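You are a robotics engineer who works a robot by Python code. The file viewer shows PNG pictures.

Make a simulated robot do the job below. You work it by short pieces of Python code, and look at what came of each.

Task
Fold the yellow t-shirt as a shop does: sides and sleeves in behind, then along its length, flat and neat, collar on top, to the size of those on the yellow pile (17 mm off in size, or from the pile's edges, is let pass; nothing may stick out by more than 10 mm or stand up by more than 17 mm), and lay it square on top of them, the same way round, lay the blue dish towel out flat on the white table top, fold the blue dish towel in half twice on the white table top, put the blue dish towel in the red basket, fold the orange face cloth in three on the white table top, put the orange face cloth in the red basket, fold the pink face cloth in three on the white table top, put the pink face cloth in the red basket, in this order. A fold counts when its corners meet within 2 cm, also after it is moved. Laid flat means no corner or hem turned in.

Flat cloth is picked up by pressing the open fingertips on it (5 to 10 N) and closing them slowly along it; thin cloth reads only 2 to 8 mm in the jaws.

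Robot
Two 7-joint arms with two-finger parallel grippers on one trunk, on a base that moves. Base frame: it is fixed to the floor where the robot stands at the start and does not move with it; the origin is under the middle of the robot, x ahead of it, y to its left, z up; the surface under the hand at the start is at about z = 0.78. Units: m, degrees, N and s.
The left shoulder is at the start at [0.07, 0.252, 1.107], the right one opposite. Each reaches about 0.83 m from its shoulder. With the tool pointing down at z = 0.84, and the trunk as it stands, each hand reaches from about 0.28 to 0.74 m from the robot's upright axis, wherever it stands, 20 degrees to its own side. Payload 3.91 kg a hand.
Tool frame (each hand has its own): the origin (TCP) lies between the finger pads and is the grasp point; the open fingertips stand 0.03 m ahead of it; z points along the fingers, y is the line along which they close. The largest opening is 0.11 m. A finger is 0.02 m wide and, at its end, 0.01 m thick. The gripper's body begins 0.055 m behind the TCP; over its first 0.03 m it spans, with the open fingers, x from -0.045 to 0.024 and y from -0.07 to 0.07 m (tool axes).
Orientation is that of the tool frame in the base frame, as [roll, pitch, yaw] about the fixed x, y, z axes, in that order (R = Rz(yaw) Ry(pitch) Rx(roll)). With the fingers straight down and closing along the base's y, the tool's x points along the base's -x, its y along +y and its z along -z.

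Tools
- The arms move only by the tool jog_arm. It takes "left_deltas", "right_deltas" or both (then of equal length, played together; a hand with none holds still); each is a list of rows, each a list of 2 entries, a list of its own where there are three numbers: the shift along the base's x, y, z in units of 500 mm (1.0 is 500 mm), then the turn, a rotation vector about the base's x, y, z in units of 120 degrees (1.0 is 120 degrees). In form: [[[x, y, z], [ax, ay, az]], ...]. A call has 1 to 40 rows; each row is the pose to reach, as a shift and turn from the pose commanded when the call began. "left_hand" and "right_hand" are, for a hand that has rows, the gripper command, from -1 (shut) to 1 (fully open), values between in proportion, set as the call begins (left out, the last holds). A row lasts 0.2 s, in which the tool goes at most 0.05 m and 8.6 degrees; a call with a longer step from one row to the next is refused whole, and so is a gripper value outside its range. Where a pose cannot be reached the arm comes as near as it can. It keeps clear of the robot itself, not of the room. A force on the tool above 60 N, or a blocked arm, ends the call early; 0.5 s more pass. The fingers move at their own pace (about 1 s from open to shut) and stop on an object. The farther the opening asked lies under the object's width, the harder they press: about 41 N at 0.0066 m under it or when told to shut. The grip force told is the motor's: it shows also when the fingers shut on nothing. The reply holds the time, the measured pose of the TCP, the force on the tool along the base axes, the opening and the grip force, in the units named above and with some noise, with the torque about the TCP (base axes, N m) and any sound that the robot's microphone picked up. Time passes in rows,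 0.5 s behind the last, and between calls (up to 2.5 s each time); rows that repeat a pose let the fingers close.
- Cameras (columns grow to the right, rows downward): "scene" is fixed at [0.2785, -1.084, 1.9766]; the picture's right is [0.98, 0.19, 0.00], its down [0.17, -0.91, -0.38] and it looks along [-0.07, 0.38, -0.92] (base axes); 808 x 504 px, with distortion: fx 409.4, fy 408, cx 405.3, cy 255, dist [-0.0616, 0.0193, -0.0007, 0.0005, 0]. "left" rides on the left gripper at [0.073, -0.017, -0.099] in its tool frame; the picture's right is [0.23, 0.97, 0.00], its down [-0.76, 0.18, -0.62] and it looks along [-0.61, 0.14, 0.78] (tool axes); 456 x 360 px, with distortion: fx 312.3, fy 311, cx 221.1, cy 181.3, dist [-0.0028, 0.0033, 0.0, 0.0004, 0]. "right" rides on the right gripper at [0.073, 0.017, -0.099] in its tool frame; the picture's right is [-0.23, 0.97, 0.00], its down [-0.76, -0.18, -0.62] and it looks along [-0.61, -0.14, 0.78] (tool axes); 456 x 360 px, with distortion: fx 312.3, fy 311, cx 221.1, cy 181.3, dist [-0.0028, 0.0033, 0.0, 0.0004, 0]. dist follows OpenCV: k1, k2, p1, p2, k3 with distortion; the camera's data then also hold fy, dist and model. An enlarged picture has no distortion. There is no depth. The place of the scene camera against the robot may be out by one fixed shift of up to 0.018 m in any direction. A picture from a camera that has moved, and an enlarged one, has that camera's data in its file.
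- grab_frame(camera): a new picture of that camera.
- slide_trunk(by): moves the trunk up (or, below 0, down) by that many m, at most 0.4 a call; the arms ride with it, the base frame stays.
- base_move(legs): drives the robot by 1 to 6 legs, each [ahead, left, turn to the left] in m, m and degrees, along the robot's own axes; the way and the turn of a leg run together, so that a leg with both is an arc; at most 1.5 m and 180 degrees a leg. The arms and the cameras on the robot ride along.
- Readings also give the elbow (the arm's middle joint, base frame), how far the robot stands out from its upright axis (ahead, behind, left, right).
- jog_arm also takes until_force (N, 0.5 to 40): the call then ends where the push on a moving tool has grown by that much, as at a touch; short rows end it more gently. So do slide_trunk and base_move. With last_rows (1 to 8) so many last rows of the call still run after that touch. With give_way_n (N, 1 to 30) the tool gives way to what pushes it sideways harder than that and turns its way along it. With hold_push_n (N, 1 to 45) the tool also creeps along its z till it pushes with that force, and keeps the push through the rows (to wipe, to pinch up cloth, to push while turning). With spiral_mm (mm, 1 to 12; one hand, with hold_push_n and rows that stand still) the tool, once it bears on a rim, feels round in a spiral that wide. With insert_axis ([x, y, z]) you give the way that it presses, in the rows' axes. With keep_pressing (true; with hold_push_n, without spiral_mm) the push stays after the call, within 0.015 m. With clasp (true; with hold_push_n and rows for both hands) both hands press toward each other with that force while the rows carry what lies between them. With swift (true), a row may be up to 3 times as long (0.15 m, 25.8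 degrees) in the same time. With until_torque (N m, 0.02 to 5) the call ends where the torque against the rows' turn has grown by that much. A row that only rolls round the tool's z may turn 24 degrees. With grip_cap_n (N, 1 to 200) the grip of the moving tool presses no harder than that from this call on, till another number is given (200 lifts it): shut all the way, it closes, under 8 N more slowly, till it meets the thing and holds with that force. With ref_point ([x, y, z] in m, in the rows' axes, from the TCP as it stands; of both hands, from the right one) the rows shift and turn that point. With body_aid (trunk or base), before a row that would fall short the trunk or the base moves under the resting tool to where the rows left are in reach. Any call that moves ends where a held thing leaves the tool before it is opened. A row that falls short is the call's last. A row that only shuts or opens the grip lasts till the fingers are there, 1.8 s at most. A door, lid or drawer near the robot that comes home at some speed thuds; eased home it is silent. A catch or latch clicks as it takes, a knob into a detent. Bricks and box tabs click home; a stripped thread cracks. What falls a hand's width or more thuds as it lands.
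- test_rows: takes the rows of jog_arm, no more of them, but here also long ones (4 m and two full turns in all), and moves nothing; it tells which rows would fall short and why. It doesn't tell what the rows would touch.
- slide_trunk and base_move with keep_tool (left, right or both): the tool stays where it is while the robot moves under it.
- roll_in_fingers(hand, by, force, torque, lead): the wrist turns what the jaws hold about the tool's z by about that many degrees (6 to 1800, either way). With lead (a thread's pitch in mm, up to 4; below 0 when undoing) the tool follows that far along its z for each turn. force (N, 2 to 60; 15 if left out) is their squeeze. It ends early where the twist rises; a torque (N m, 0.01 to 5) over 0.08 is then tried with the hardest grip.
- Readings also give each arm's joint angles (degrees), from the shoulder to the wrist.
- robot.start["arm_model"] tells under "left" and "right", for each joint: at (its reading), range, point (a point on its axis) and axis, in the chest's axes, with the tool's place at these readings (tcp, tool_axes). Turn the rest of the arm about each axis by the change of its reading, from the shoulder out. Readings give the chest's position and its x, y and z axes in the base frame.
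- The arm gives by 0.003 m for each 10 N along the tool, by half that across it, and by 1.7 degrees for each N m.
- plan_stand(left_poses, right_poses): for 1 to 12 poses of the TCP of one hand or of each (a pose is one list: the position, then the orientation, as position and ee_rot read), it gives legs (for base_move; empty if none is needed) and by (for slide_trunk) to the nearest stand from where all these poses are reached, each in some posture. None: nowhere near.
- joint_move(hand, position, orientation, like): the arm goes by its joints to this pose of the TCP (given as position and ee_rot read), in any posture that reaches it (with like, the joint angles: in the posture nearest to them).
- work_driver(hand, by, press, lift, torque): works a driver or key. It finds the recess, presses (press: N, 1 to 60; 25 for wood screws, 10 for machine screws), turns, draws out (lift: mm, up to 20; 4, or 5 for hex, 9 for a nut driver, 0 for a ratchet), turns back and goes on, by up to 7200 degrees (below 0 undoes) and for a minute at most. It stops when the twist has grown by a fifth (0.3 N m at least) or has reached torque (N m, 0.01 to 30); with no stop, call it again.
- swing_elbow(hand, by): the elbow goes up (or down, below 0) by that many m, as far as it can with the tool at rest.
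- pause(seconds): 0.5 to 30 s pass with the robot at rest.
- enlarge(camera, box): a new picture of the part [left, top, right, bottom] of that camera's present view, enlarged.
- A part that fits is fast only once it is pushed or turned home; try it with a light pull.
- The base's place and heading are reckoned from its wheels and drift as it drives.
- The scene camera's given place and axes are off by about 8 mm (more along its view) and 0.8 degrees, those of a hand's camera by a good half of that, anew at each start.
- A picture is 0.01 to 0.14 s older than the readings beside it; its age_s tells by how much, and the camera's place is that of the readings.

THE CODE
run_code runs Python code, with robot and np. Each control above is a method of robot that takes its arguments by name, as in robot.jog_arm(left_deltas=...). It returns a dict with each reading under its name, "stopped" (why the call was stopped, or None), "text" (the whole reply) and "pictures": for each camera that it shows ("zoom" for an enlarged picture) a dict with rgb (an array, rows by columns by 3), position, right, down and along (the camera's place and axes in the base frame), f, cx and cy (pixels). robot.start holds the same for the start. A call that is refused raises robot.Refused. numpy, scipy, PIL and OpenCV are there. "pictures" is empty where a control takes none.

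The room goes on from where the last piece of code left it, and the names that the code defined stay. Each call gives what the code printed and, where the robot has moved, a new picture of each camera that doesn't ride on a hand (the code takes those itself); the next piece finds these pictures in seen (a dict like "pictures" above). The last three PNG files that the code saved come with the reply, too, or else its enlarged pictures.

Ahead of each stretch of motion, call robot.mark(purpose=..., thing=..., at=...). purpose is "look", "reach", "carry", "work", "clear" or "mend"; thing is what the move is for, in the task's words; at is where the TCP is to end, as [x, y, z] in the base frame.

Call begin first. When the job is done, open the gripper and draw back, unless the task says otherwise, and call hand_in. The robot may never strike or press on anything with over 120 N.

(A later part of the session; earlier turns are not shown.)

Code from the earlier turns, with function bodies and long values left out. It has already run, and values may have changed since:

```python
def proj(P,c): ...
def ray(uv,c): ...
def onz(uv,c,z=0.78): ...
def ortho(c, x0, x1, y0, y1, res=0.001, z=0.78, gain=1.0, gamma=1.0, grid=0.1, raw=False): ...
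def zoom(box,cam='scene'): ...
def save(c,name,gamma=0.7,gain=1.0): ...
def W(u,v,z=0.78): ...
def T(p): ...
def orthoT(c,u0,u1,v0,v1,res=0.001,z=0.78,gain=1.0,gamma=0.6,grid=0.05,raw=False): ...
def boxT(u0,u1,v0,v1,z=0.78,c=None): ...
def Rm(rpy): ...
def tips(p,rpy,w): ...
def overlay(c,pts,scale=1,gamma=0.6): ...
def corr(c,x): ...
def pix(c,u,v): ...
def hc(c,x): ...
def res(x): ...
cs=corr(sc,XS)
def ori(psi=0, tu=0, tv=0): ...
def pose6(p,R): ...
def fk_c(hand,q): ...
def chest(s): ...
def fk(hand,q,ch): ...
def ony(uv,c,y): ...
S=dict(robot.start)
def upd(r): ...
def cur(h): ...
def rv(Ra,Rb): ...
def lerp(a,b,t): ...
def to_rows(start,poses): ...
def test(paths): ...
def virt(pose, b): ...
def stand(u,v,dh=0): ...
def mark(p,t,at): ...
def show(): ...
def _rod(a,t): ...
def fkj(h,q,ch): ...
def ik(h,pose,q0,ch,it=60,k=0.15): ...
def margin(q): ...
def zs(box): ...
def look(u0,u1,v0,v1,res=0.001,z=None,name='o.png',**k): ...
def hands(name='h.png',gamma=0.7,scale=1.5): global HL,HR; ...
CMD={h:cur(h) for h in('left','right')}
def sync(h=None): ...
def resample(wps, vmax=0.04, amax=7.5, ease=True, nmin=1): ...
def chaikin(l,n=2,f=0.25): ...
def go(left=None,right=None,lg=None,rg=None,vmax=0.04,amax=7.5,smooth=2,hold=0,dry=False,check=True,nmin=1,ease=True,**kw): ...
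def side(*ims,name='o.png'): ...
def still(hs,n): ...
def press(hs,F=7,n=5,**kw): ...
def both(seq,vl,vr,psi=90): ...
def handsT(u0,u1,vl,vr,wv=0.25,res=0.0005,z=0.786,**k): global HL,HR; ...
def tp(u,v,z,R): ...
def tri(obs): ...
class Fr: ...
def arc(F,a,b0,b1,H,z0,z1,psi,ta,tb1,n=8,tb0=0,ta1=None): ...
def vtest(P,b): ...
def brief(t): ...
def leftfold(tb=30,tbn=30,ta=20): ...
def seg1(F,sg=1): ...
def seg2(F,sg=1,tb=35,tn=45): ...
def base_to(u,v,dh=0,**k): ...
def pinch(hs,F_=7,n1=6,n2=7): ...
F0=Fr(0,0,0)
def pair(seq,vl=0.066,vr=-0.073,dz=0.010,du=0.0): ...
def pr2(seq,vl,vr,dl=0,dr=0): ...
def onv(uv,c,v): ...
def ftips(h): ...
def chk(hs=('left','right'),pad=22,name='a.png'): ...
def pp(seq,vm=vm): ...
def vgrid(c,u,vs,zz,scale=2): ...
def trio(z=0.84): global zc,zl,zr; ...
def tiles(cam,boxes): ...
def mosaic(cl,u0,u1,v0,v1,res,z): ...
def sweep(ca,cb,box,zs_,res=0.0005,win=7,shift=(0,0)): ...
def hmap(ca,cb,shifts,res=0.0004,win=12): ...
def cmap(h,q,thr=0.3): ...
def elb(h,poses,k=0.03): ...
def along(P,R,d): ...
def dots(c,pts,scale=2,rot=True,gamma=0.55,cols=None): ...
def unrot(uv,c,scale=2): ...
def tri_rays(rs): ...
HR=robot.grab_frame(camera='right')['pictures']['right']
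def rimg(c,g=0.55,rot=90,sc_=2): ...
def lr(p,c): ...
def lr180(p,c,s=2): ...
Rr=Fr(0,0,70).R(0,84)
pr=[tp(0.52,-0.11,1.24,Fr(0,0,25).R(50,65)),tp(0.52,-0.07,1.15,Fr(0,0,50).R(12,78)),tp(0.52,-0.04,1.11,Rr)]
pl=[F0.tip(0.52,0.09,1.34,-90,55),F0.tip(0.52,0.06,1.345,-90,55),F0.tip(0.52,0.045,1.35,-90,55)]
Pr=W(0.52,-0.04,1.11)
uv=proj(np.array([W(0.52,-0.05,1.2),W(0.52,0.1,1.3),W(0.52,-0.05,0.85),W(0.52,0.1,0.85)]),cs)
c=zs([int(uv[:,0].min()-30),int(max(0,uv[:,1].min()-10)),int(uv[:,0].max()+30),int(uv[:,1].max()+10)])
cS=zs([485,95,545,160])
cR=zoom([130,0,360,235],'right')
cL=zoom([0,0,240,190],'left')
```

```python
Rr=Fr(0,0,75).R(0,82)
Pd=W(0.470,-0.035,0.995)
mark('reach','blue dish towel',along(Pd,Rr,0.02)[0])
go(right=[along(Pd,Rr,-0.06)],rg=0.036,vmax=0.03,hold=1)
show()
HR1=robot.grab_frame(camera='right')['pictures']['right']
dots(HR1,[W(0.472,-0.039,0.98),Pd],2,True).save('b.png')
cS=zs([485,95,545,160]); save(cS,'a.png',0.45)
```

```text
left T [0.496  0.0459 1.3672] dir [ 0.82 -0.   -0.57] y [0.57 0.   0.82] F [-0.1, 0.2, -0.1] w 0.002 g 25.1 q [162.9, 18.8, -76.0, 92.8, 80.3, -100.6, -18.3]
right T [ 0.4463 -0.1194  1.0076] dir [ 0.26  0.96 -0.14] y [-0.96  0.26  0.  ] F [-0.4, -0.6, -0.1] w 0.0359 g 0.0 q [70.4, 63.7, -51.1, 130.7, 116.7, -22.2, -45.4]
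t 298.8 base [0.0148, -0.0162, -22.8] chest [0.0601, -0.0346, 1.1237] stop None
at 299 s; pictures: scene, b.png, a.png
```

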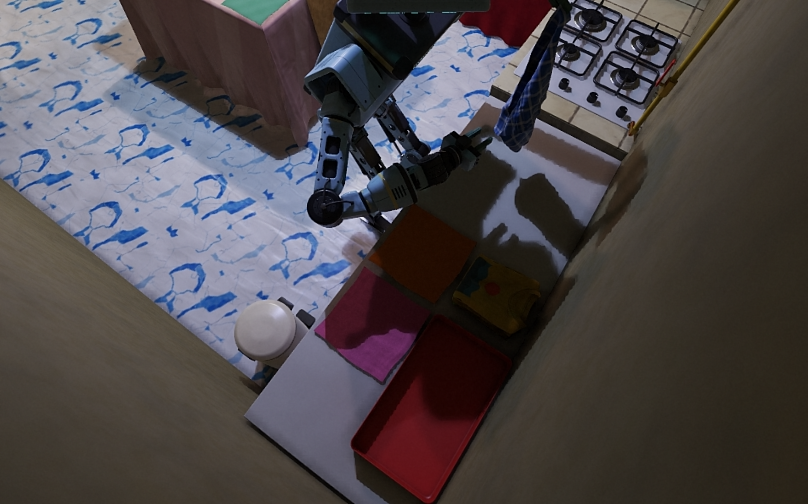

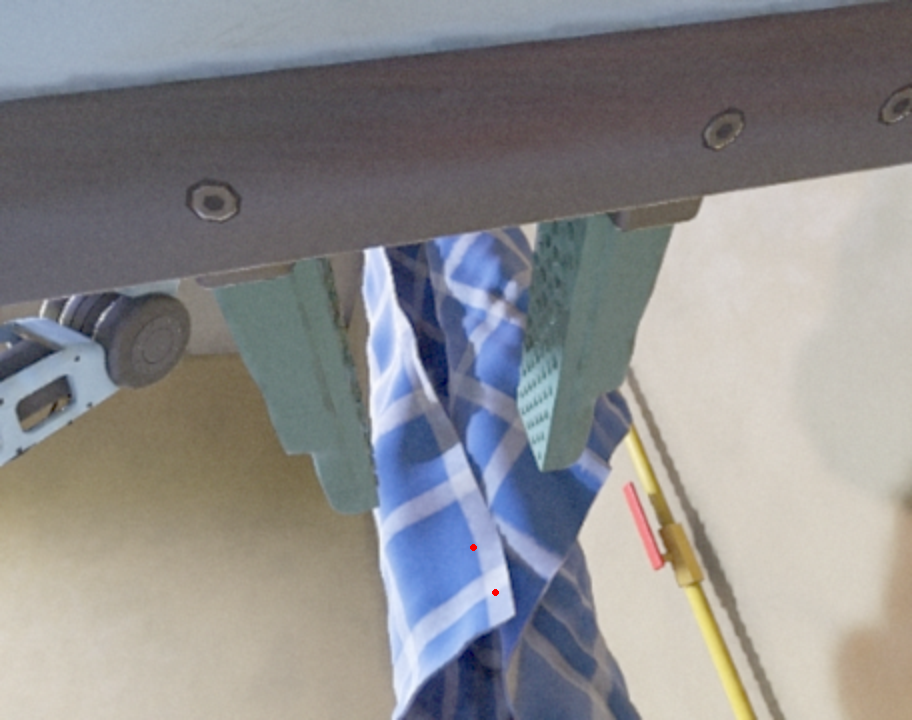

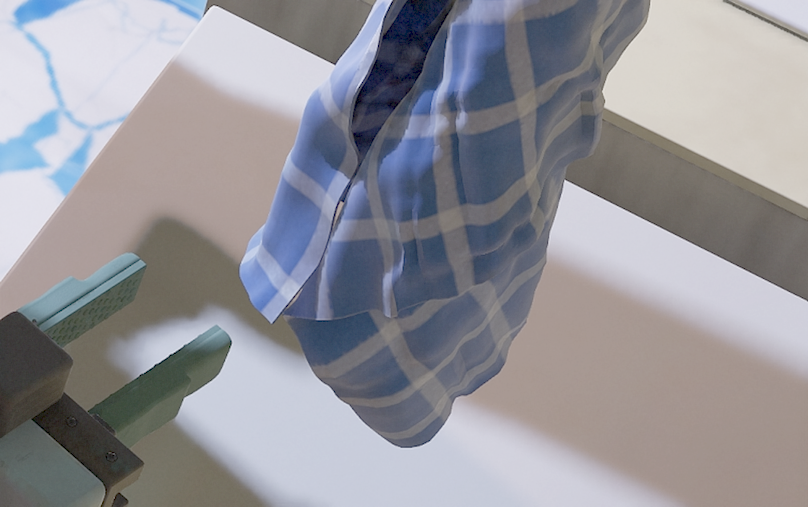

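```python
cR=zoom([130,0,300,135],'right'); rimg(cR,0.7,180,2).save('b.png')
cS=zs([488,115,520,145]); save(cS,'a.png',0.5)
```

```text
at 299 s; pictures: b.png, a.png
```

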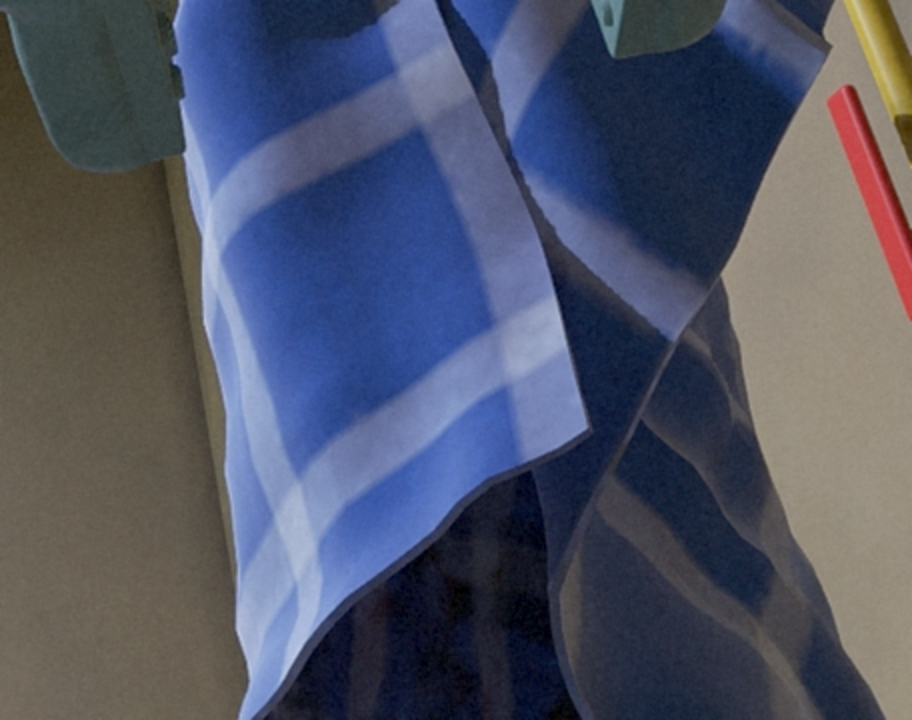

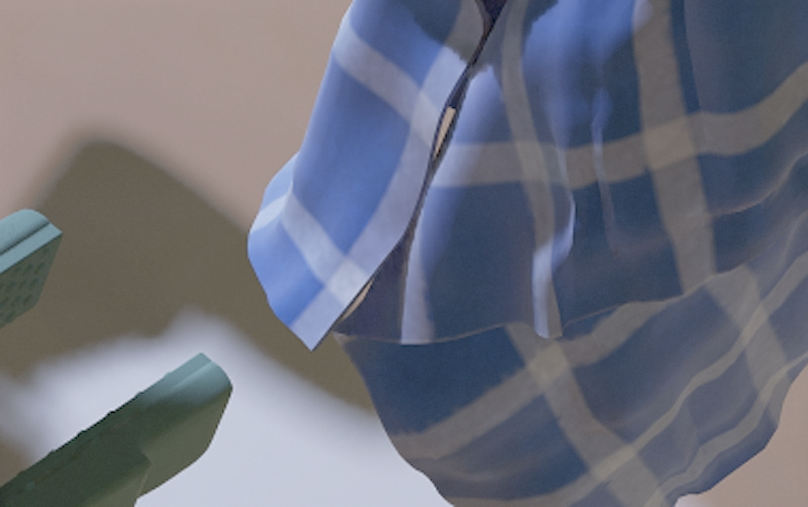

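```python
for nm,a,b in (('D',(589,431),(312,350)),('x1',(528,345),(345,285)),('x2',(435,85),(425,125)),('y1',(300,510),(285,200)),('lobe1',(678,340),(415,343)),('lobe2',(828,47),(548,337)),('lobe0',(550,590),(335,332))):
    P,e=tri_rays([lr180(a,cR),(np.asarray(cS['position']),ray(b,cS))]); print(nm,P,e)
t=ftips('right'); print(T(t[0]),T(t[1]),proj(t,cS))
```

```text
D [ 0.4806 -0.0416  0.9729] [0.0004, 0.0004]
x1 [ 0.4801 -0.0331  0.9843] [0.0001, 0.0001]
x2 [ 0.4815 -0.0216  1.021 ] [0.0003, 0.0003]
y1 [ 0.4566 -0.0122  0.9741] [0.0012, 0.0012]
lobe1 [ 0.498  -0.0352  0.9814] [0.0, 0.0]
lobe2 [ 0.5247 -0.0455  1.0116] [0.0008, 0.0008]
lobe0 [ 0.4793 -0.0237  0.9596] [0.0, 0.0]
[ 0.47185316 -0.09412817  1.0134191 ] [ 0.48149856 -0.09676753  1.01340963] [[188.77282121 375.93601911]
 [225.86544772 408.73834888]
 [157.37781303 449.00880965]
 [193.85099294 481.49542817]
 [ 57.02299512 259.42495885]
 [ 20.71231732 227.31413416]
 [ 27.80793026 333.60106727]
 [ -7.90751191 301.78936487]]
at 299 s; pictures: none, as the robot has not moved
```

```python
for yaw in (105,115):
    Rr=Fr(0,0,yaw).R(0,90)
    Pd=W(0.4745,-0.037,0.983)
    path=[along(Pd,Rr,-0.025)]
    go(right=path+[along(Pd,Rr,0.018)],dry=True,smooth=0)
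    elb('right',resample({'right':chaikin([CMD['right']]+path+[along(Pd,Rr,0.018)],0)},0.03,8,True,1)['right'])
```

```text
7 rows: every row is in reach
right [ 64.  58. -42. 127. 119. -31. -50.] 0.0 elbow [ 0.218 -0.532  0.969] wrist [ 0.416 -0.302  1.028]
right [ 60.  49. -35. 119. 121. -45. -55.] 0.0 elbow [ 0.23  -0.499  0.929] wrist [ 0.447 -0.299  1.016]
right [ 59.  40. -30. 112. 122. -57. -59.] 0.0 elbow [ 0.244 -0.462  0.898] wrist [ 0.48  -0.293  1.004]
right [ 60.  32. -27. 104. 123. -69. -62.] 0.0 elbow [ 0.261 -0.425  0.881] wrist [ 0.512 -0.283  0.993]
right [ 62.  26. -26.  97. 123. -77. -64.] 0.0 elbow [ 0.277 -0.394  0.873] wrist [ 0.537 -0.269  0.983]
right [ 61.  23. -26.  99. 119. -76. -62.] 0.0 elbow [ 0.277 -0.376  0.864] wrist [ 0.53  -0.244  0.983]
right [ 61.  21. -26. 100. 117. -75. -61.] 0.0 elbow [ 0.277 -0.366  0.86 ] wrist [ 0.527 -0.232  0.983]
8 rows: every row is in reach
right [ 64.  58. -42. 127. 119. -32. -50.] 0.0 elbow [ 0.218 -0.532  0.97 ] wrist [ 0.416 -0.303  1.029]
right [ 61.  49. -35. 119. 122. -46. -55.] 0.0 elbow [ 0.232 -0.5    0.931] wrist [ 0.449 -0.3    1.02 ]
right [ 60.  40. -30. 112. 122. -59. -58.] 0.0 elbow [ 0.248 -0.463  0.902] wrist [ 0.483 -0.294  1.01 ]
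right [ 62.  32. -27. 103. 123. -71. -61.] 0.0 elbow [ 0.267 -0.427  0.887] wrist [ 0.516 -0.285  1.001]
right [ 64.  26. -27.  95. 124. -81. -64.] 0.0 elbow [ 0.287 -0.396  0.883] wrist [ 0.549 -0.273  0.991]
right [ 68.  22. -28.  87. 126. -89. -67.] 0.0 elbow [ 0.307 -0.371  0.888] wrist [ 0.577 -0.257  0.983]
right [ 67.  20. -28.  90. 123. -86. -66.] 0.0 elbow [ 0.304 -0.359  0.879] wrist [ 0.565 -0.231  0.983]
right [ 66.  19. -29.  91. 122. -85. -65.] 0.0 elbow [ 0.303 -0.353  0.876] wrist [ 0.56  -0.22   0.983]
at 299 s; pictures: scene
```

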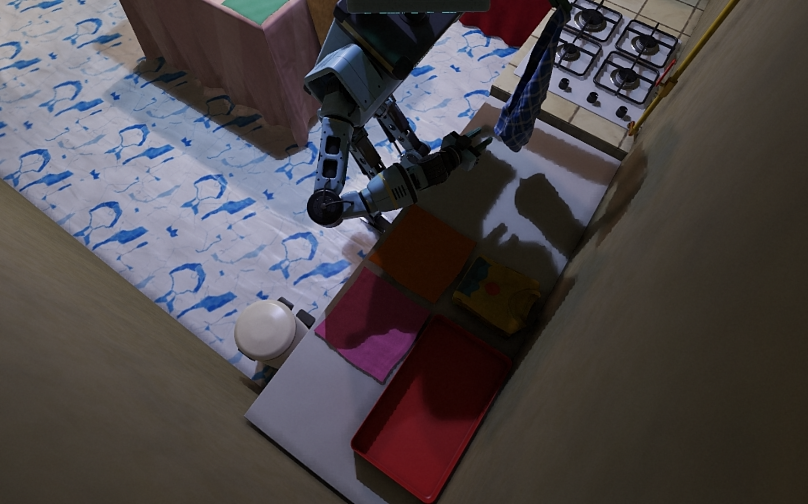

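```python
Rr=Fr(0,0,110).R(0,80)
Pd=W(0.4735,-0.038,0.984)
mark('reach','blue dish towel',along(Pd,Rr,0.018)[0])
go(right=[along(Pd,Rr,-0.022)],rg=0.028,vmax=0.03,hold=1)
show(); print(S['right_elbow'] if 'right_elbow' in S else [k for k in S])
cR2=zoom([130,0,330,160],'right'); dots(cR2,[W(0.4806,-0.0416,0.9729),W(0.4801,-0.0331,0.9843),Pd,Pd+0.018*Rr[:,2]+0.014*Rr[:,1],Pd+0.018*Rr[:,2]-0.014*Rr[:,1]],2,True,0.7).save('b.png')
cS=zs([488,115,520,145]); save(cS,'a.png',0.5)
```

```text
left T [0.4959 0.0458 1.3672] dir [ 0.82 -0.   -0.57] y [0.57 0.   0.82] F [0.2, 0.3, -0.2] w 0.002 g 24.6 q [162.9, 18.8, -76.0, 92.9, 80.3, -100.6, -18.2]
right T [ 0.491  -0.0849  0.9935] dir [-0.34  0.93 -0.17] y [-0.94 -0.34  0.  ] F [-0.7, -0.3, -0.2] w 0.0289 g 0.1 q [80.8, 38.1, -49.9, 95.3, 135.0, -70.9, -70.0]
t 301.2 base [0.0148, -0.0162, -22.8] chest [0.0601, -0.0345, 1.1239] stop None
[0.1199, -0.5349, 0.96]
at 301 s; pictures: scene, b.png, a.png
```

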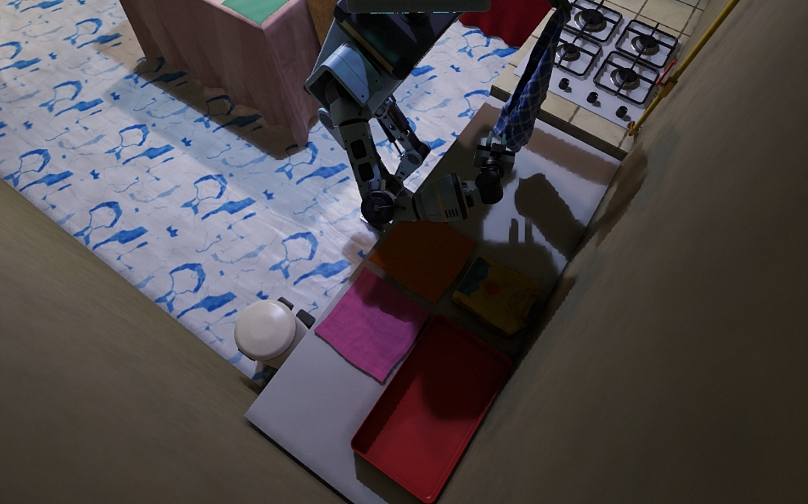

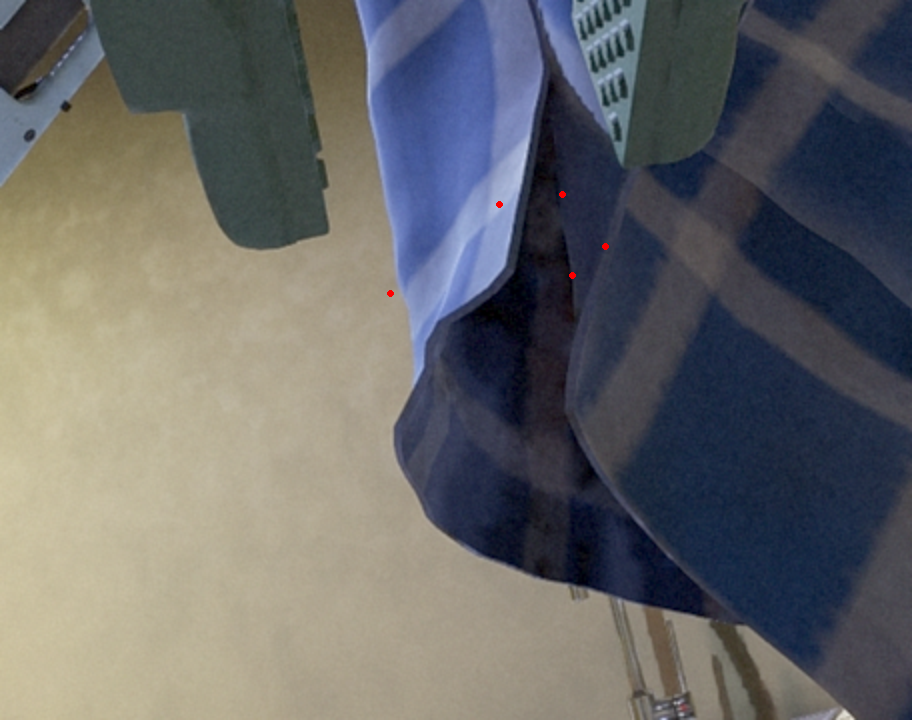

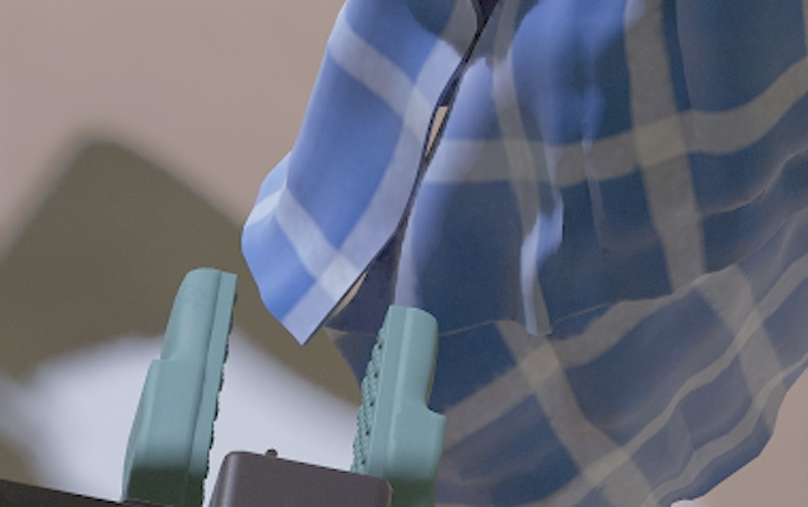

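```python
p,R=cur('right'); tip=p+0.03*R[:,2]
for nm,a,b in (('D',(507,275),(304,344)),('x1',(520,175),(338,280)),('lobe1',(630,172),(405,338)),('lobe0',(570,395),(327,328))):
    P,e=tri_rays([lr180(a,cR2),(np.asarray(cS['position']),ray(b,cS))]); print(nm,P,e,'tool',(R.T@(W(*P)-tip)).round(4))
for nm,a,b in (('nearfinger lower inner',(328,232),(236,318)),('farfinger lower inner',(622,165),(392,350))):
    o_,d=lr180(a,cR2); o2=R.T@(o_-tip); d2=R.T@d; print(nm,(o2+d2*(0-o2[2])/d2[2]).round(4))
for b in ((237,275),(388,307)):
    o_=np.asarray(cS['position']); d=ray(b,cS); o2=R.T@(o_-tip); d2=R.T@d; print('scene finger',(o2+d2*(-0.008-o2[0])/d2[0]).round(4))
```

```text
D [ 0.4762 -0.0429  0.9744] [0.0024, 0.0024] tool [ 0.0111 -0.0005  0.0171]
x1 [ 0.4777 -0.0356  0.9871] [0.0014, 0.0014] tool [-0.0025 -0.0044  0.0212]
lobe1 [ 0.4927 -0.0369  0.9828] [0.0034, 0.0034] tool [ 0.0028 -0.0181  0.0157]
lobe0 [ 0.476  -0.0269  0.9629] [0.0021, 0.0021] tool [ 0.0198 -0.0058  0.034 ]
nearfinger lower inner [0.0101 0.0199 0.    ]
farfinger lower inner [ 0.0096 -0.0105  0.    ]
scene finger [-0.008   0.0145  0.0095]
scene finger [-0.008  -0.0156  0.0095]
at 301 s; pictures: none, as the robot has not moved
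```

```python
p,R=CMD['right']
Pn=(p+0.003*R[:,1]+0.036*R[:,2]+0.001*R[:,0],R)
go(right=[(p+0.003*R[:,1]+0.008*R[:,2],R),Pn],vmax=0.015,hold=1,smooth=0)
cR3=zoom([130,0,330,160],'right'); rimg(cR3,0.7,180,2).save('b.png')
cS=zs([488,115,520,145]); save(cS,'a.png',0.5)
```

```text
at 303 s; pictures: scene, b.png, a.png
```

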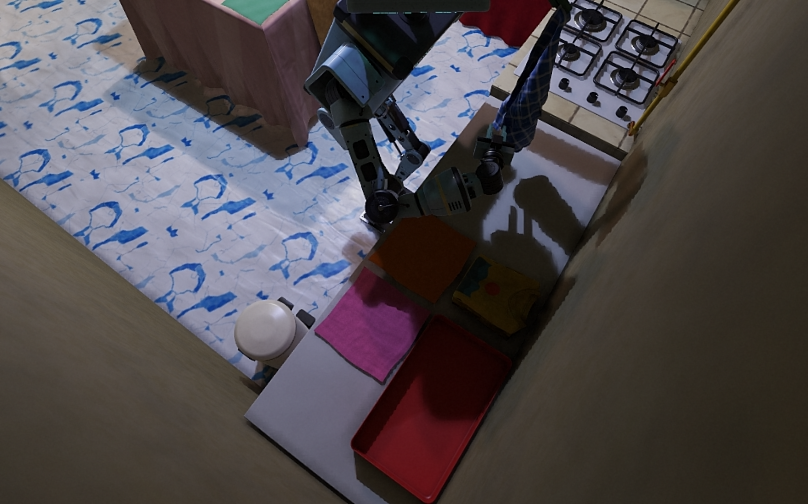

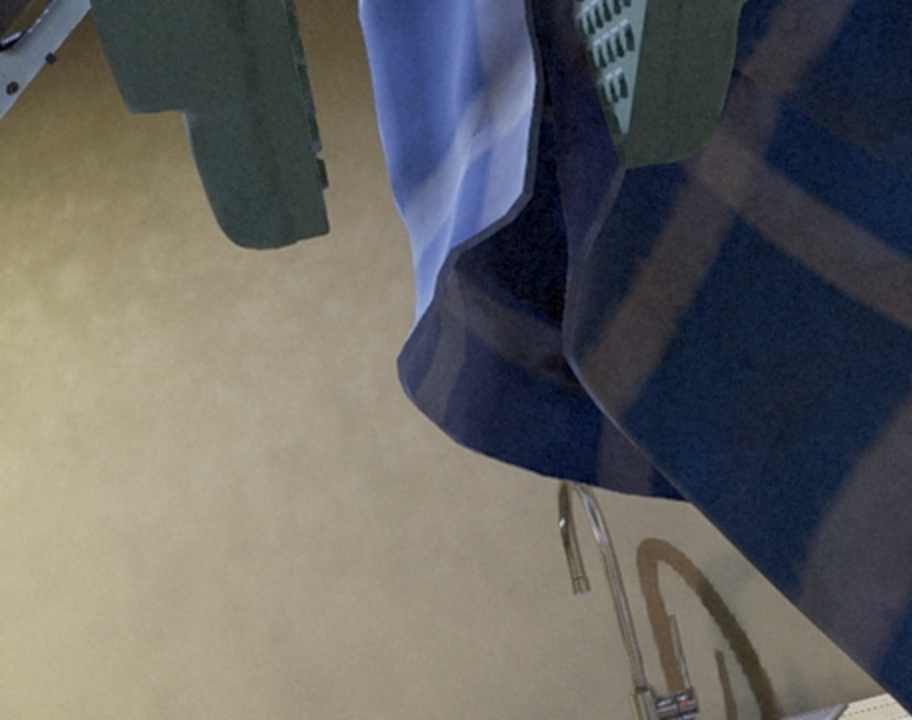

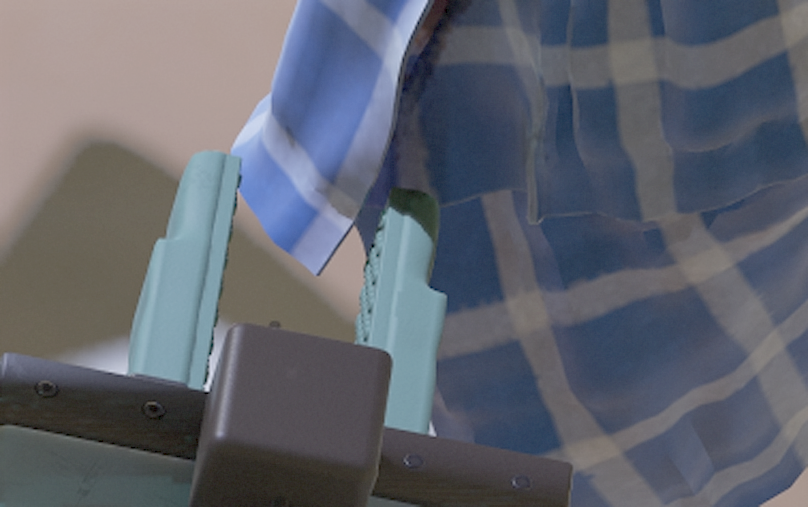

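```python
p,R=cur('right'); tip=p+0.03*R[:,2]
for nm,a,b in (('D',(524,203),(318,275)),('x1',(530,95),(338,207)),('b1',(455,255),(283,250)),('lobe0',(565,345),(355,222))):
    P,e=tri_rays([lr180(a,cR3),(np.asarray(cS['position']),ray(b,cS))]); print(nm,P,e,'tool',(R.T@(W(*P)-tip)).round(4))
for b in ((240,157),(392,190)):
    o_=np.asarray(cS['position']); d=ray(b,cS); o2=R.T@(o_-tip); d2=R.T@d; print('scene finger',(o2+d2*(-0.008-o2[0])/d2[0]).round(4))
for nm,a,b in (('far tip',(622,165),(385,232)),):
    P,e=tri_rays([lr180(a,cR3),(np.asarray(cS['position']),ray(b,cS))]); print(nm,P,e,'tool',(R.T@(W(*P)-tip)).round(4))
```

```text
D [ 0.4689 -0.0233  0.9709] [0.003, 0.003] tool [ 0.0096 -0.0036  0.0023]
x1 [ 0.4688 -0.0171  0.9842] [0.0008, 0.0008] tool [-0.0045 -0.0056  0.0058]
b1 [ 0.4596 -0.0203  0.9687] [0.0029, 0.0029] tool [0.0108 0.0041 0.0086]
lobe0 [0.4653 0.0013 0.9606] [0.0042, 0.0042] tool [ 0.0156 -0.0086  0.0281]
scene finger [-0.008   0.0149  0.0099]
scene finger [-0.008  -0.016   0.0096]
far tip [ 0.4767 -0.0097  0.9756] [0.002, 0.002] tool [ 0.0033 -0.0155  0.0115]
at 303 s; pictures: none, as the robot has not moved
```

```python
p,R=CMD['right']
go(right=[(p+0.003*R[:,2]+0.002*R[:,0],R)],rg=0,grip_cap_n=25,hold=5)
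show()
cR3=zoom([130,0,330,160],'right'); rimg(cR3,0.7,180,2).save('b.png')
cS=zs([488,115,520,145]); save(cS,'a.png',0.5)
```

```text
left T [0.496  0.0458 1.3672] dir [ 0.82 -0.   -0.57] y [0.57 0.   0.82] F [0.2, 0.4, -0.1] w 0.002 g 24.4 q [162.9, 18.8, -76.0, 92.9, 80.3, -100.6, -18.2]
right T [ 0.4747 -0.0509  0.9831] dir [-0.34  0.93 -0.17] y [-0.94 -0.34  0.  ] F [-0.6, -0.3, -0.1] w 0.002 g 23.9 q [79.2, 35.4, -51.4, 98.5, 131.5, -66.2, -68.0]
t 305.2 base [0.0148, -0.0162, -22.8] chest [0.0601, -0.0346, 1.1239] stop None
at 305 s; pictures: scene, b.png, a.png
```

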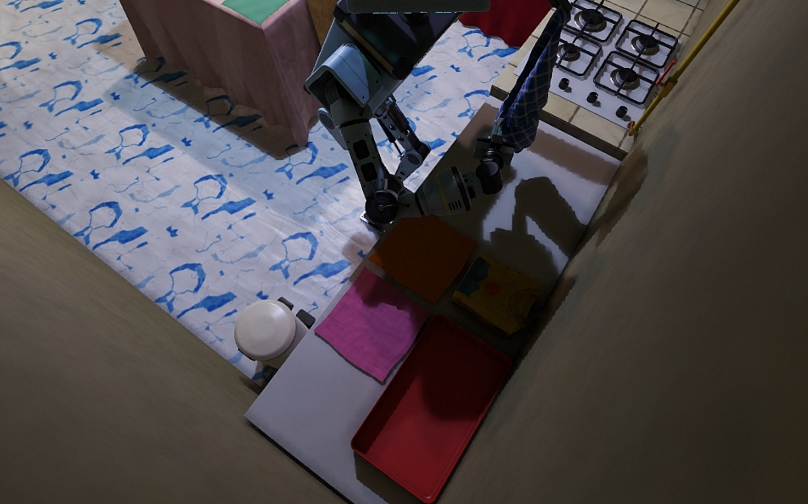

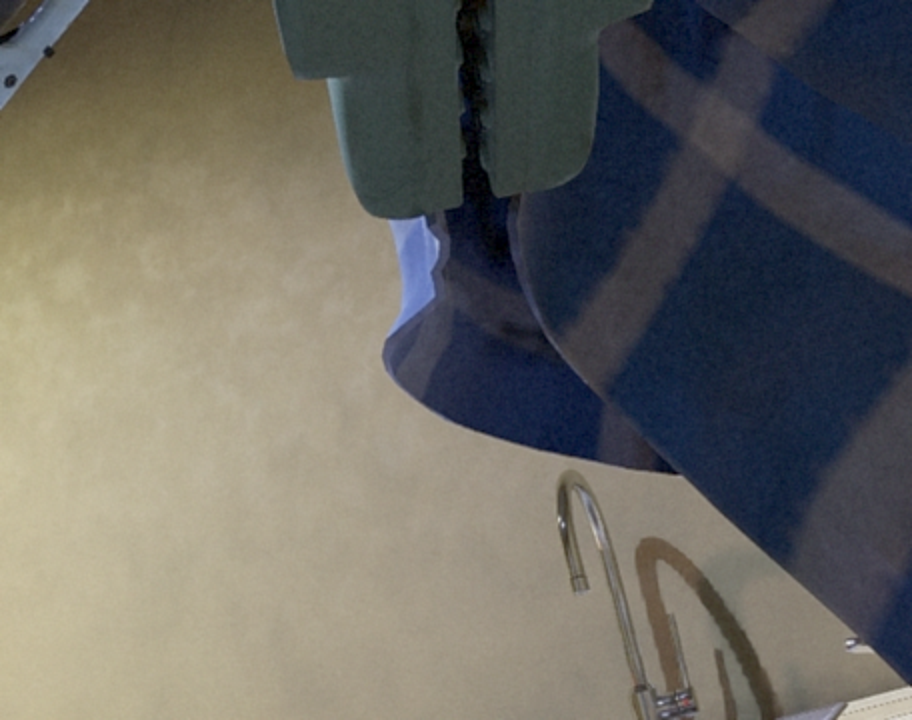

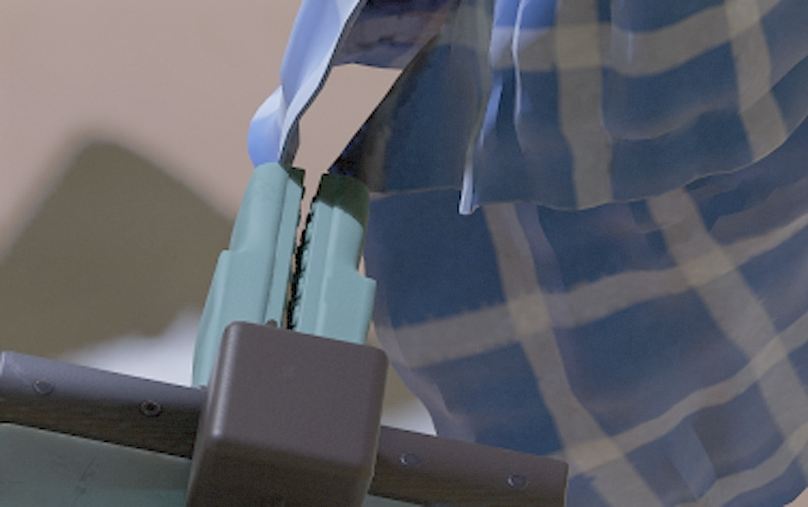

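```python
pr=[tp(0.48,-0.07,1.0,Fr(0,0,80).R(0,80)),tp(0.53,-0.13,1.06,Fr(0,0,45).R(20,72)),tp(0.58,-0.18,1.16,Fr(0,0,15).R(65,58)),F0.tip(0.62,-0.20,1.23,90,50)]
pl=[F0.tip(0.53,0.055,1.33,-90,55),F0.tip(0.56,0.085,1.30,-90,54),F0.tip(0.59,0.125,1.26,-90,52),F0.tip(0.62,0.16,1.23,-90,50)]
PP=resample({'left':chaikin([CMD['left']]+pl,2),'right':chaikin([CMD['right']]+pr,2)},0.035,8,True,1)
print([round(float(np.linalg.norm(a[0]+0.03*a[1][:,2]-b[0]-0.03*b[1][:,2])),3) for a,b in zip(PP['left'],PP['right'])])
go(left=pl,right=pr,vmax=0.035,amax=8,dry=True)
elb('right',PP['right']); elb('left',PP['left'][-1:])
```

```text
[0.378, 0.371, 0.363, 0.356, 0.348, 0.34, 0.332, 0.326, 0.32, 0.315, 0.313, 0.311, 0.313, 0.317, 0.324, 0.336, 0.352, 0.36]
18 rows: every row is in reach
right [ 74.  35. -44. 102. 125. -66. -63.] 0.0 elbow [ 0.305 -0.434  0.93 ] wrist [ 0.526 -0.238  1.019]
right [ 69.  37. -39. 108. 119. -61. -56.] 0.0 elbow [ 0.284 -0.447  0.919] wrist [ 0.502 -0.255  1.025]
right [ 65.  40. -35. 114. 113. -55. -49.] 0.0 elbow [ 0.266 -0.46   0.914] wrist [ 0.478 -0.269  1.032]
right [ 63.  43. -32. 119. 106. -50. -42.] 0.0 elbow [ 0.251 -0.475  0.917] wrist [ 0.455 -0.279  1.042]
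right [ 62.  46. -31. 124.  97. -46. -33.] 0.0 elbow [ 0.243 -0.49   0.928] wrist [ 0.435 -0.285  1.057]
right [ 64.  50. -32. 128.  87. -43. -22.] 0.0 elbow [ 0.241 -0.503  0.944] wrist [ 0.419 -0.288  1.075]
right [ 67.  52. -32. 131.  75. -44. -12.] 0.0 elbow [ 0.243 -0.511  0.957] wrist [ 0.406 -0.287  1.093]
right [ 70.  52. -32. 133.  66. -48.  -4.] 0.0 elbow [ 0.25  -0.514  0.969] wrist [ 0.396 -0.284  1.115]
right [ 75.  52. -33. 134.  61. -55.   0.] 0.0 elbow [ 0.263 -0.513  0.984] wrist [ 0.39  -0.279  1.139]
right [ 82.  52. -36. 134.  58. -62.   2.] 0.0 elbow [ 0.278 -0.512  1.004] wrist [ 0.388 -0.272  1.165]
right [ 90.  52. -40. 133.  57. -68.   1.] 0.0 elbow [ 0.294 -0.509  1.029] wrist [ 0.388 -0.264  1.191]
right [ 99.  51. -44. 131.  58. -74.  -2.] 0.0 elbow [ 0.307 -0.506  1.057] wrist [ 0.391 -0.255  1.217]
right [107.  50. -50. 128.  59. -79.  -5.] 0.0 elbow [ 0.318 -0.501  1.087] wrist [ 0.395 -0.246  1.243]
right [115.  49. -55. 125.  60. -83.  -8.] 0.0 elbow [ 0.326 -0.495  1.118] wrist [ 0.401 -0.236  1.268]
right [123.  47. -60. 120.  62. -87. -13.] 0.0 elbow [ 0.332 -0.485  1.149] wrist [ 0.411 -0.226  1.295]
right [131.  44. -65. 114.  65. -90. -20.] 0.0 elbow [ 0.337 -0.473  1.18 ] wrist [ 0.425 -0.215  1.325]
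right [137.  41. -69. 106.  67. -93. -28.] 0.0 elbow [ 0.342 -0.456  1.209] wrist [ 0.443 -0.205  1.358]
right [140.  39. -71. 102.  68. -94. -31.] 0.0 elbow [ 0.342 -0.447  1.223] wrist [ 0.452 -0.2    1.371]
left [144.  36. -77. 101.  71. -91. -28.] 0.0 elbow [0.339 0.418 1.244] wrist [0.452 0.16  1.371]
at 305 s; pictures: scene
```

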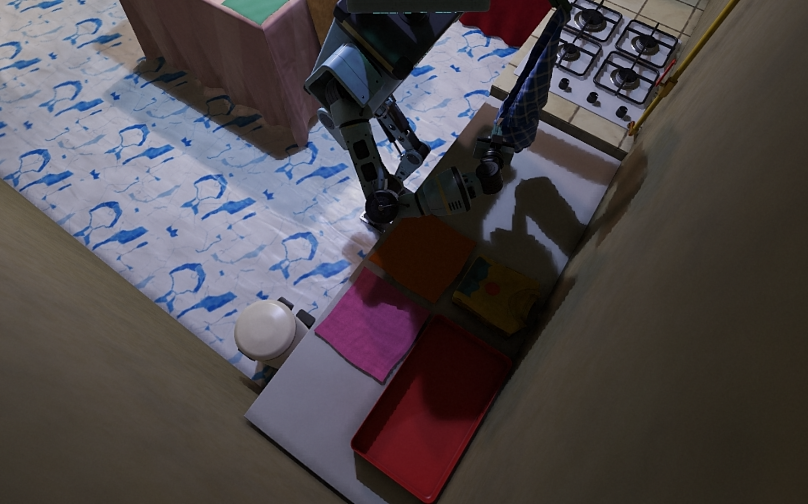

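```python
mark('carry','blue dish towel',pr[-1][0])
go(left=pl,right=pr,vmax=0.035,amax=8,hold=2)
show(); hands()
uv=proj(np.array([W(0.62,-0.2,1.25),W(0.62,0.18,1.25),W(0.62,-0.2,0.85),W(0.62,0.18,0.85)]),cs)
c=zs([int(uv[:,0].min()-30),int(max(0,uv[:,1].min()-10)),int(uv[:,0].max()+30),int(uv[:,1].max()+10)]); save(c,'a.png',0.5)
```

```text
left T [0.5979 0.1601 1.2489] dir [ 0.77  0.01 -0.64] y [0.64 0.   0.77] F [-0.1, 0.2, 0.0] w 0.002 g 24.8 q [147.7, 36.8, -82.4, 100.8, 72.4, -88.1, -26.8]
right T [ 0.5965 -0.1993  1.2491] dir [ 0.77  0.   -0.64] y [-0.64 -0.   -0.77] F [-0.1, -0.3, -0.6] w 0.002 g 23.6 q [136.5, 38.3, -67.1, 102.2, 66.1, -96.6, -32.5]
t 309.4 base [0.0148, -0.0162, -22.8] chest [0.0596, -0.0348, 1.125] stop None
at 310 s; pictures: scene, h.png, a.png
```

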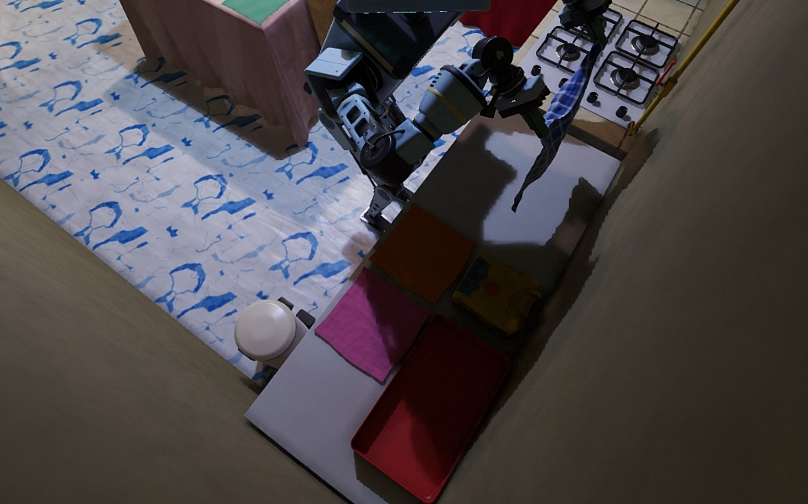

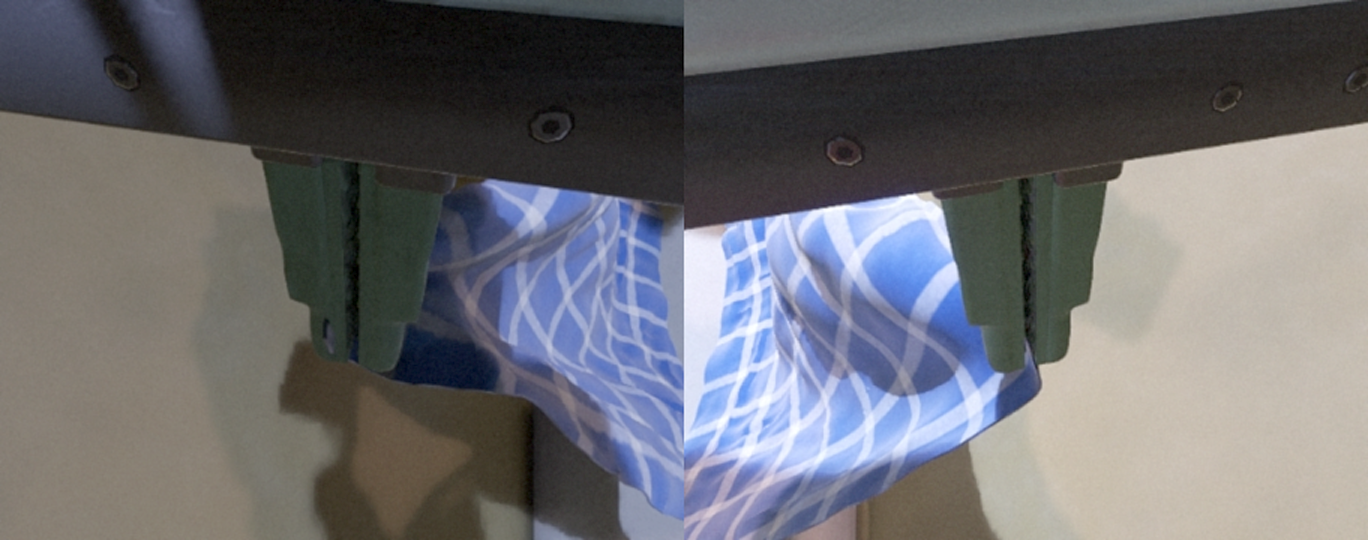

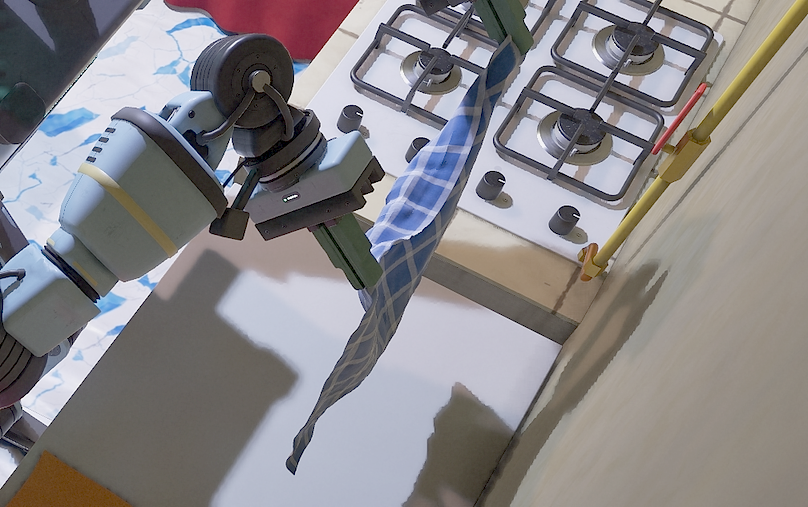

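```python
print(onv((293,474),c,-0.20),onv((293,474),c,-0.21))
Pl=F0.tip(0.62,0.205,1.23,-90,50)
mark('work','blue dish towel',Pl[0])
go(left=[Pl],vmax=0.004,until_force=1.5,ease=False)
show(); hands()
c=zs([int(uv[:,0].min()-30),int(max(0,uv[:,1].min()-10)),int(uv[:,0].max()+30),int(uv[:,1].max()+10)]); save(c,'a.png',0.5)
```

```text
[ 0.6433 -0.2     0.8969] [ 0.6438 -0.21    0.9128]
left T [0.5969 0.2059 1.2488] dir [ 0.77  0.01 -0.64] y [0.64 0.   0.77] F [-0.1, 0.0, -0.1] w 0.002 g 24.6 q [146.8, 43.2, -81.1, 102.5, 73.0, -87.3, -31.6]
right T [ 0.5963 -0.1987  1.2489] dir [ 0.77  0.   -0.64] y [-0.64 -0.   -0.77] F [0.0, -0.1, -0.5] w 0.002 g 22.7 q [136.5, 38.3, -67.0, 102.3, 66.0, -96.5, -32.4]
t 313.4 base [0.0149, -0.0162, -22.8] chest [0.0598, -0.0344, 1.125] stop None
at 314 s; pictures: scene, h.png, a.png
```

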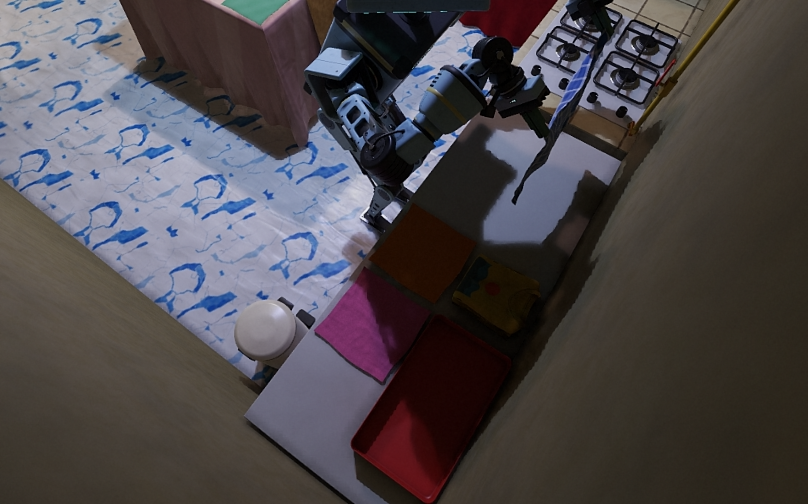

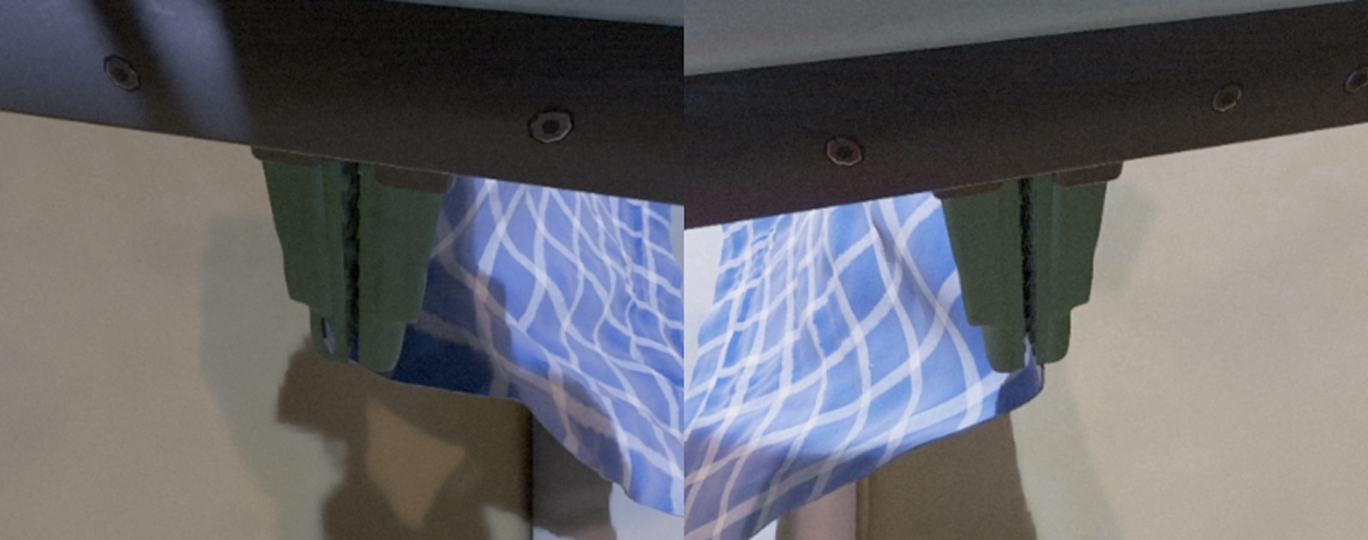

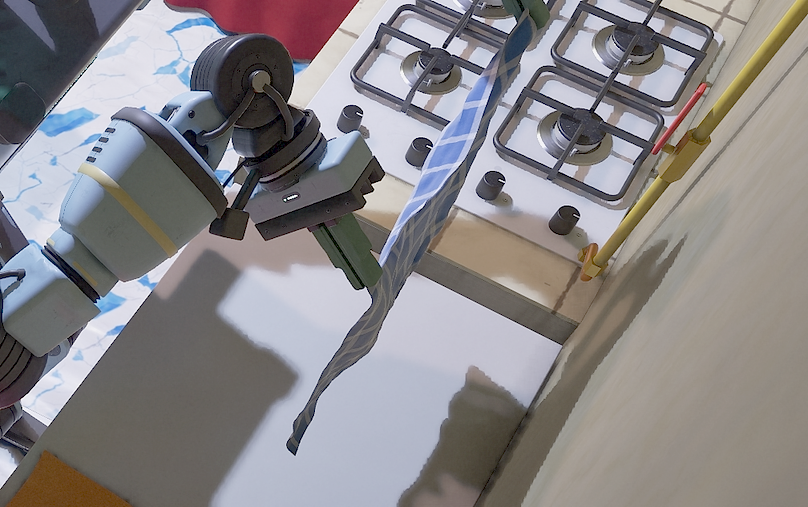

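```python
vl,vr=0.192,-0.218
for ue,te in ((0.365,35),(0.365,45),(0.35,35),(0.38,45)):
    seq=[(0.66,1.16,45),(0.68,1.105,42),(0.64,1.05,42),(0.52,0.93,42),(0.42,0.83,te),(ue+0.012,0.795,te),(ue,0.792,te)]
    print(ue,te); go(**pr2(seq,vl,vr),dry=True,vmax=0.035)
for uf in (0.66,0.68,0.70):
    print(uf); go(**pr2([(uf,1.0,20),(uf,0.85,0),(uf,0.784,0)],vl,vr),dry=True,vmax=0.035)
```

```text
0.365 35
18 rows: left hand would fall short: row 15, 16, 17, 18 (row 15: joint 4 at its end (1 is at the shoulder); short by 0.035 m and 1.0 degrees; the last pose is in reach with the trunk moved by 0.05 m; with body_aid the robot looks for a place from which the rows are in reach)
right hand would fall short: row 14, 15, 16, 17, 18 (row 14: joint 4 at its end (1 is at the shoulder); short by 0.016 m and 1.0 degrees; the last pose is in reach with the trunk moved by 0.05 m; with body_aid the robot looks for a place from which the rows are in reach)
0.365 45
18 rows: left hand would fall short: row 14, 15, 16, 17, 18 (row 14: joint 4 at its end (1 is at the shoulder); short by 0.031 m and 1.0 degrees; the last pose is in reach with the trunk moved by 0.05 m; with body_aid the robot looks for a place from which the rows are in reach)
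right hand would fall short: row 13, 14, 15, 16, 17, 18 (row 13: joint 4 at its end (1 is at the shoulder); short by 0.005 m and 0.0 degrees; the last pose is in reach with the trunk moved by 0.05 m; with body_aid the robot looks for a place from which the rows are in reach)
0.35 35
18 rows: left hand would fall short: row 14, 15, 16, 17, 18 (row 14: joint 4 at its end (1 is at the shoulder); short by 0.013 m and 0.0 degrees; the last pose is in reach with the trunk moved by 0.1 m; with body_aid the robot looks for a place from which the rows are in reach)
right hand would fall short: row 14, 15, 16, 17, 18 (row 14: joint 4 at its end (1 is at the shoulder); short by 0.024 m and 1.0 degrees; the last pose is in reach with the trunk moved by 0.1 m; with body_aid the robot looks for a place from which the rows are in reach)
0.38 45
18 rows: left hand would fall short: row 14, 15, 16, 17, 18 (row 14: joint 4 at its end (1 is at the shoulder); short by 0.022 m and 0.0 degrees; the last pose is in reach with the trunk moved by 0.05 m; with body_aid the robot looks for a place from which the rows are in reach)
right hand would fall short: row 14, 15, 16, 17, 18 (row 14: joint 4 at its end (1 is at the shoulder); short by 0.03 m and 1.0 degrees; the last pose is in reach with the trunk moved by 0.05 m; with body_aid the robot looks for a place from which the rows are in reach)
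0.66
14 rows: every row is in reach
0.68
14 rows: every row is in reach
0.7
14 rows: every row is in reach
at 314 s; pictures: scene
```

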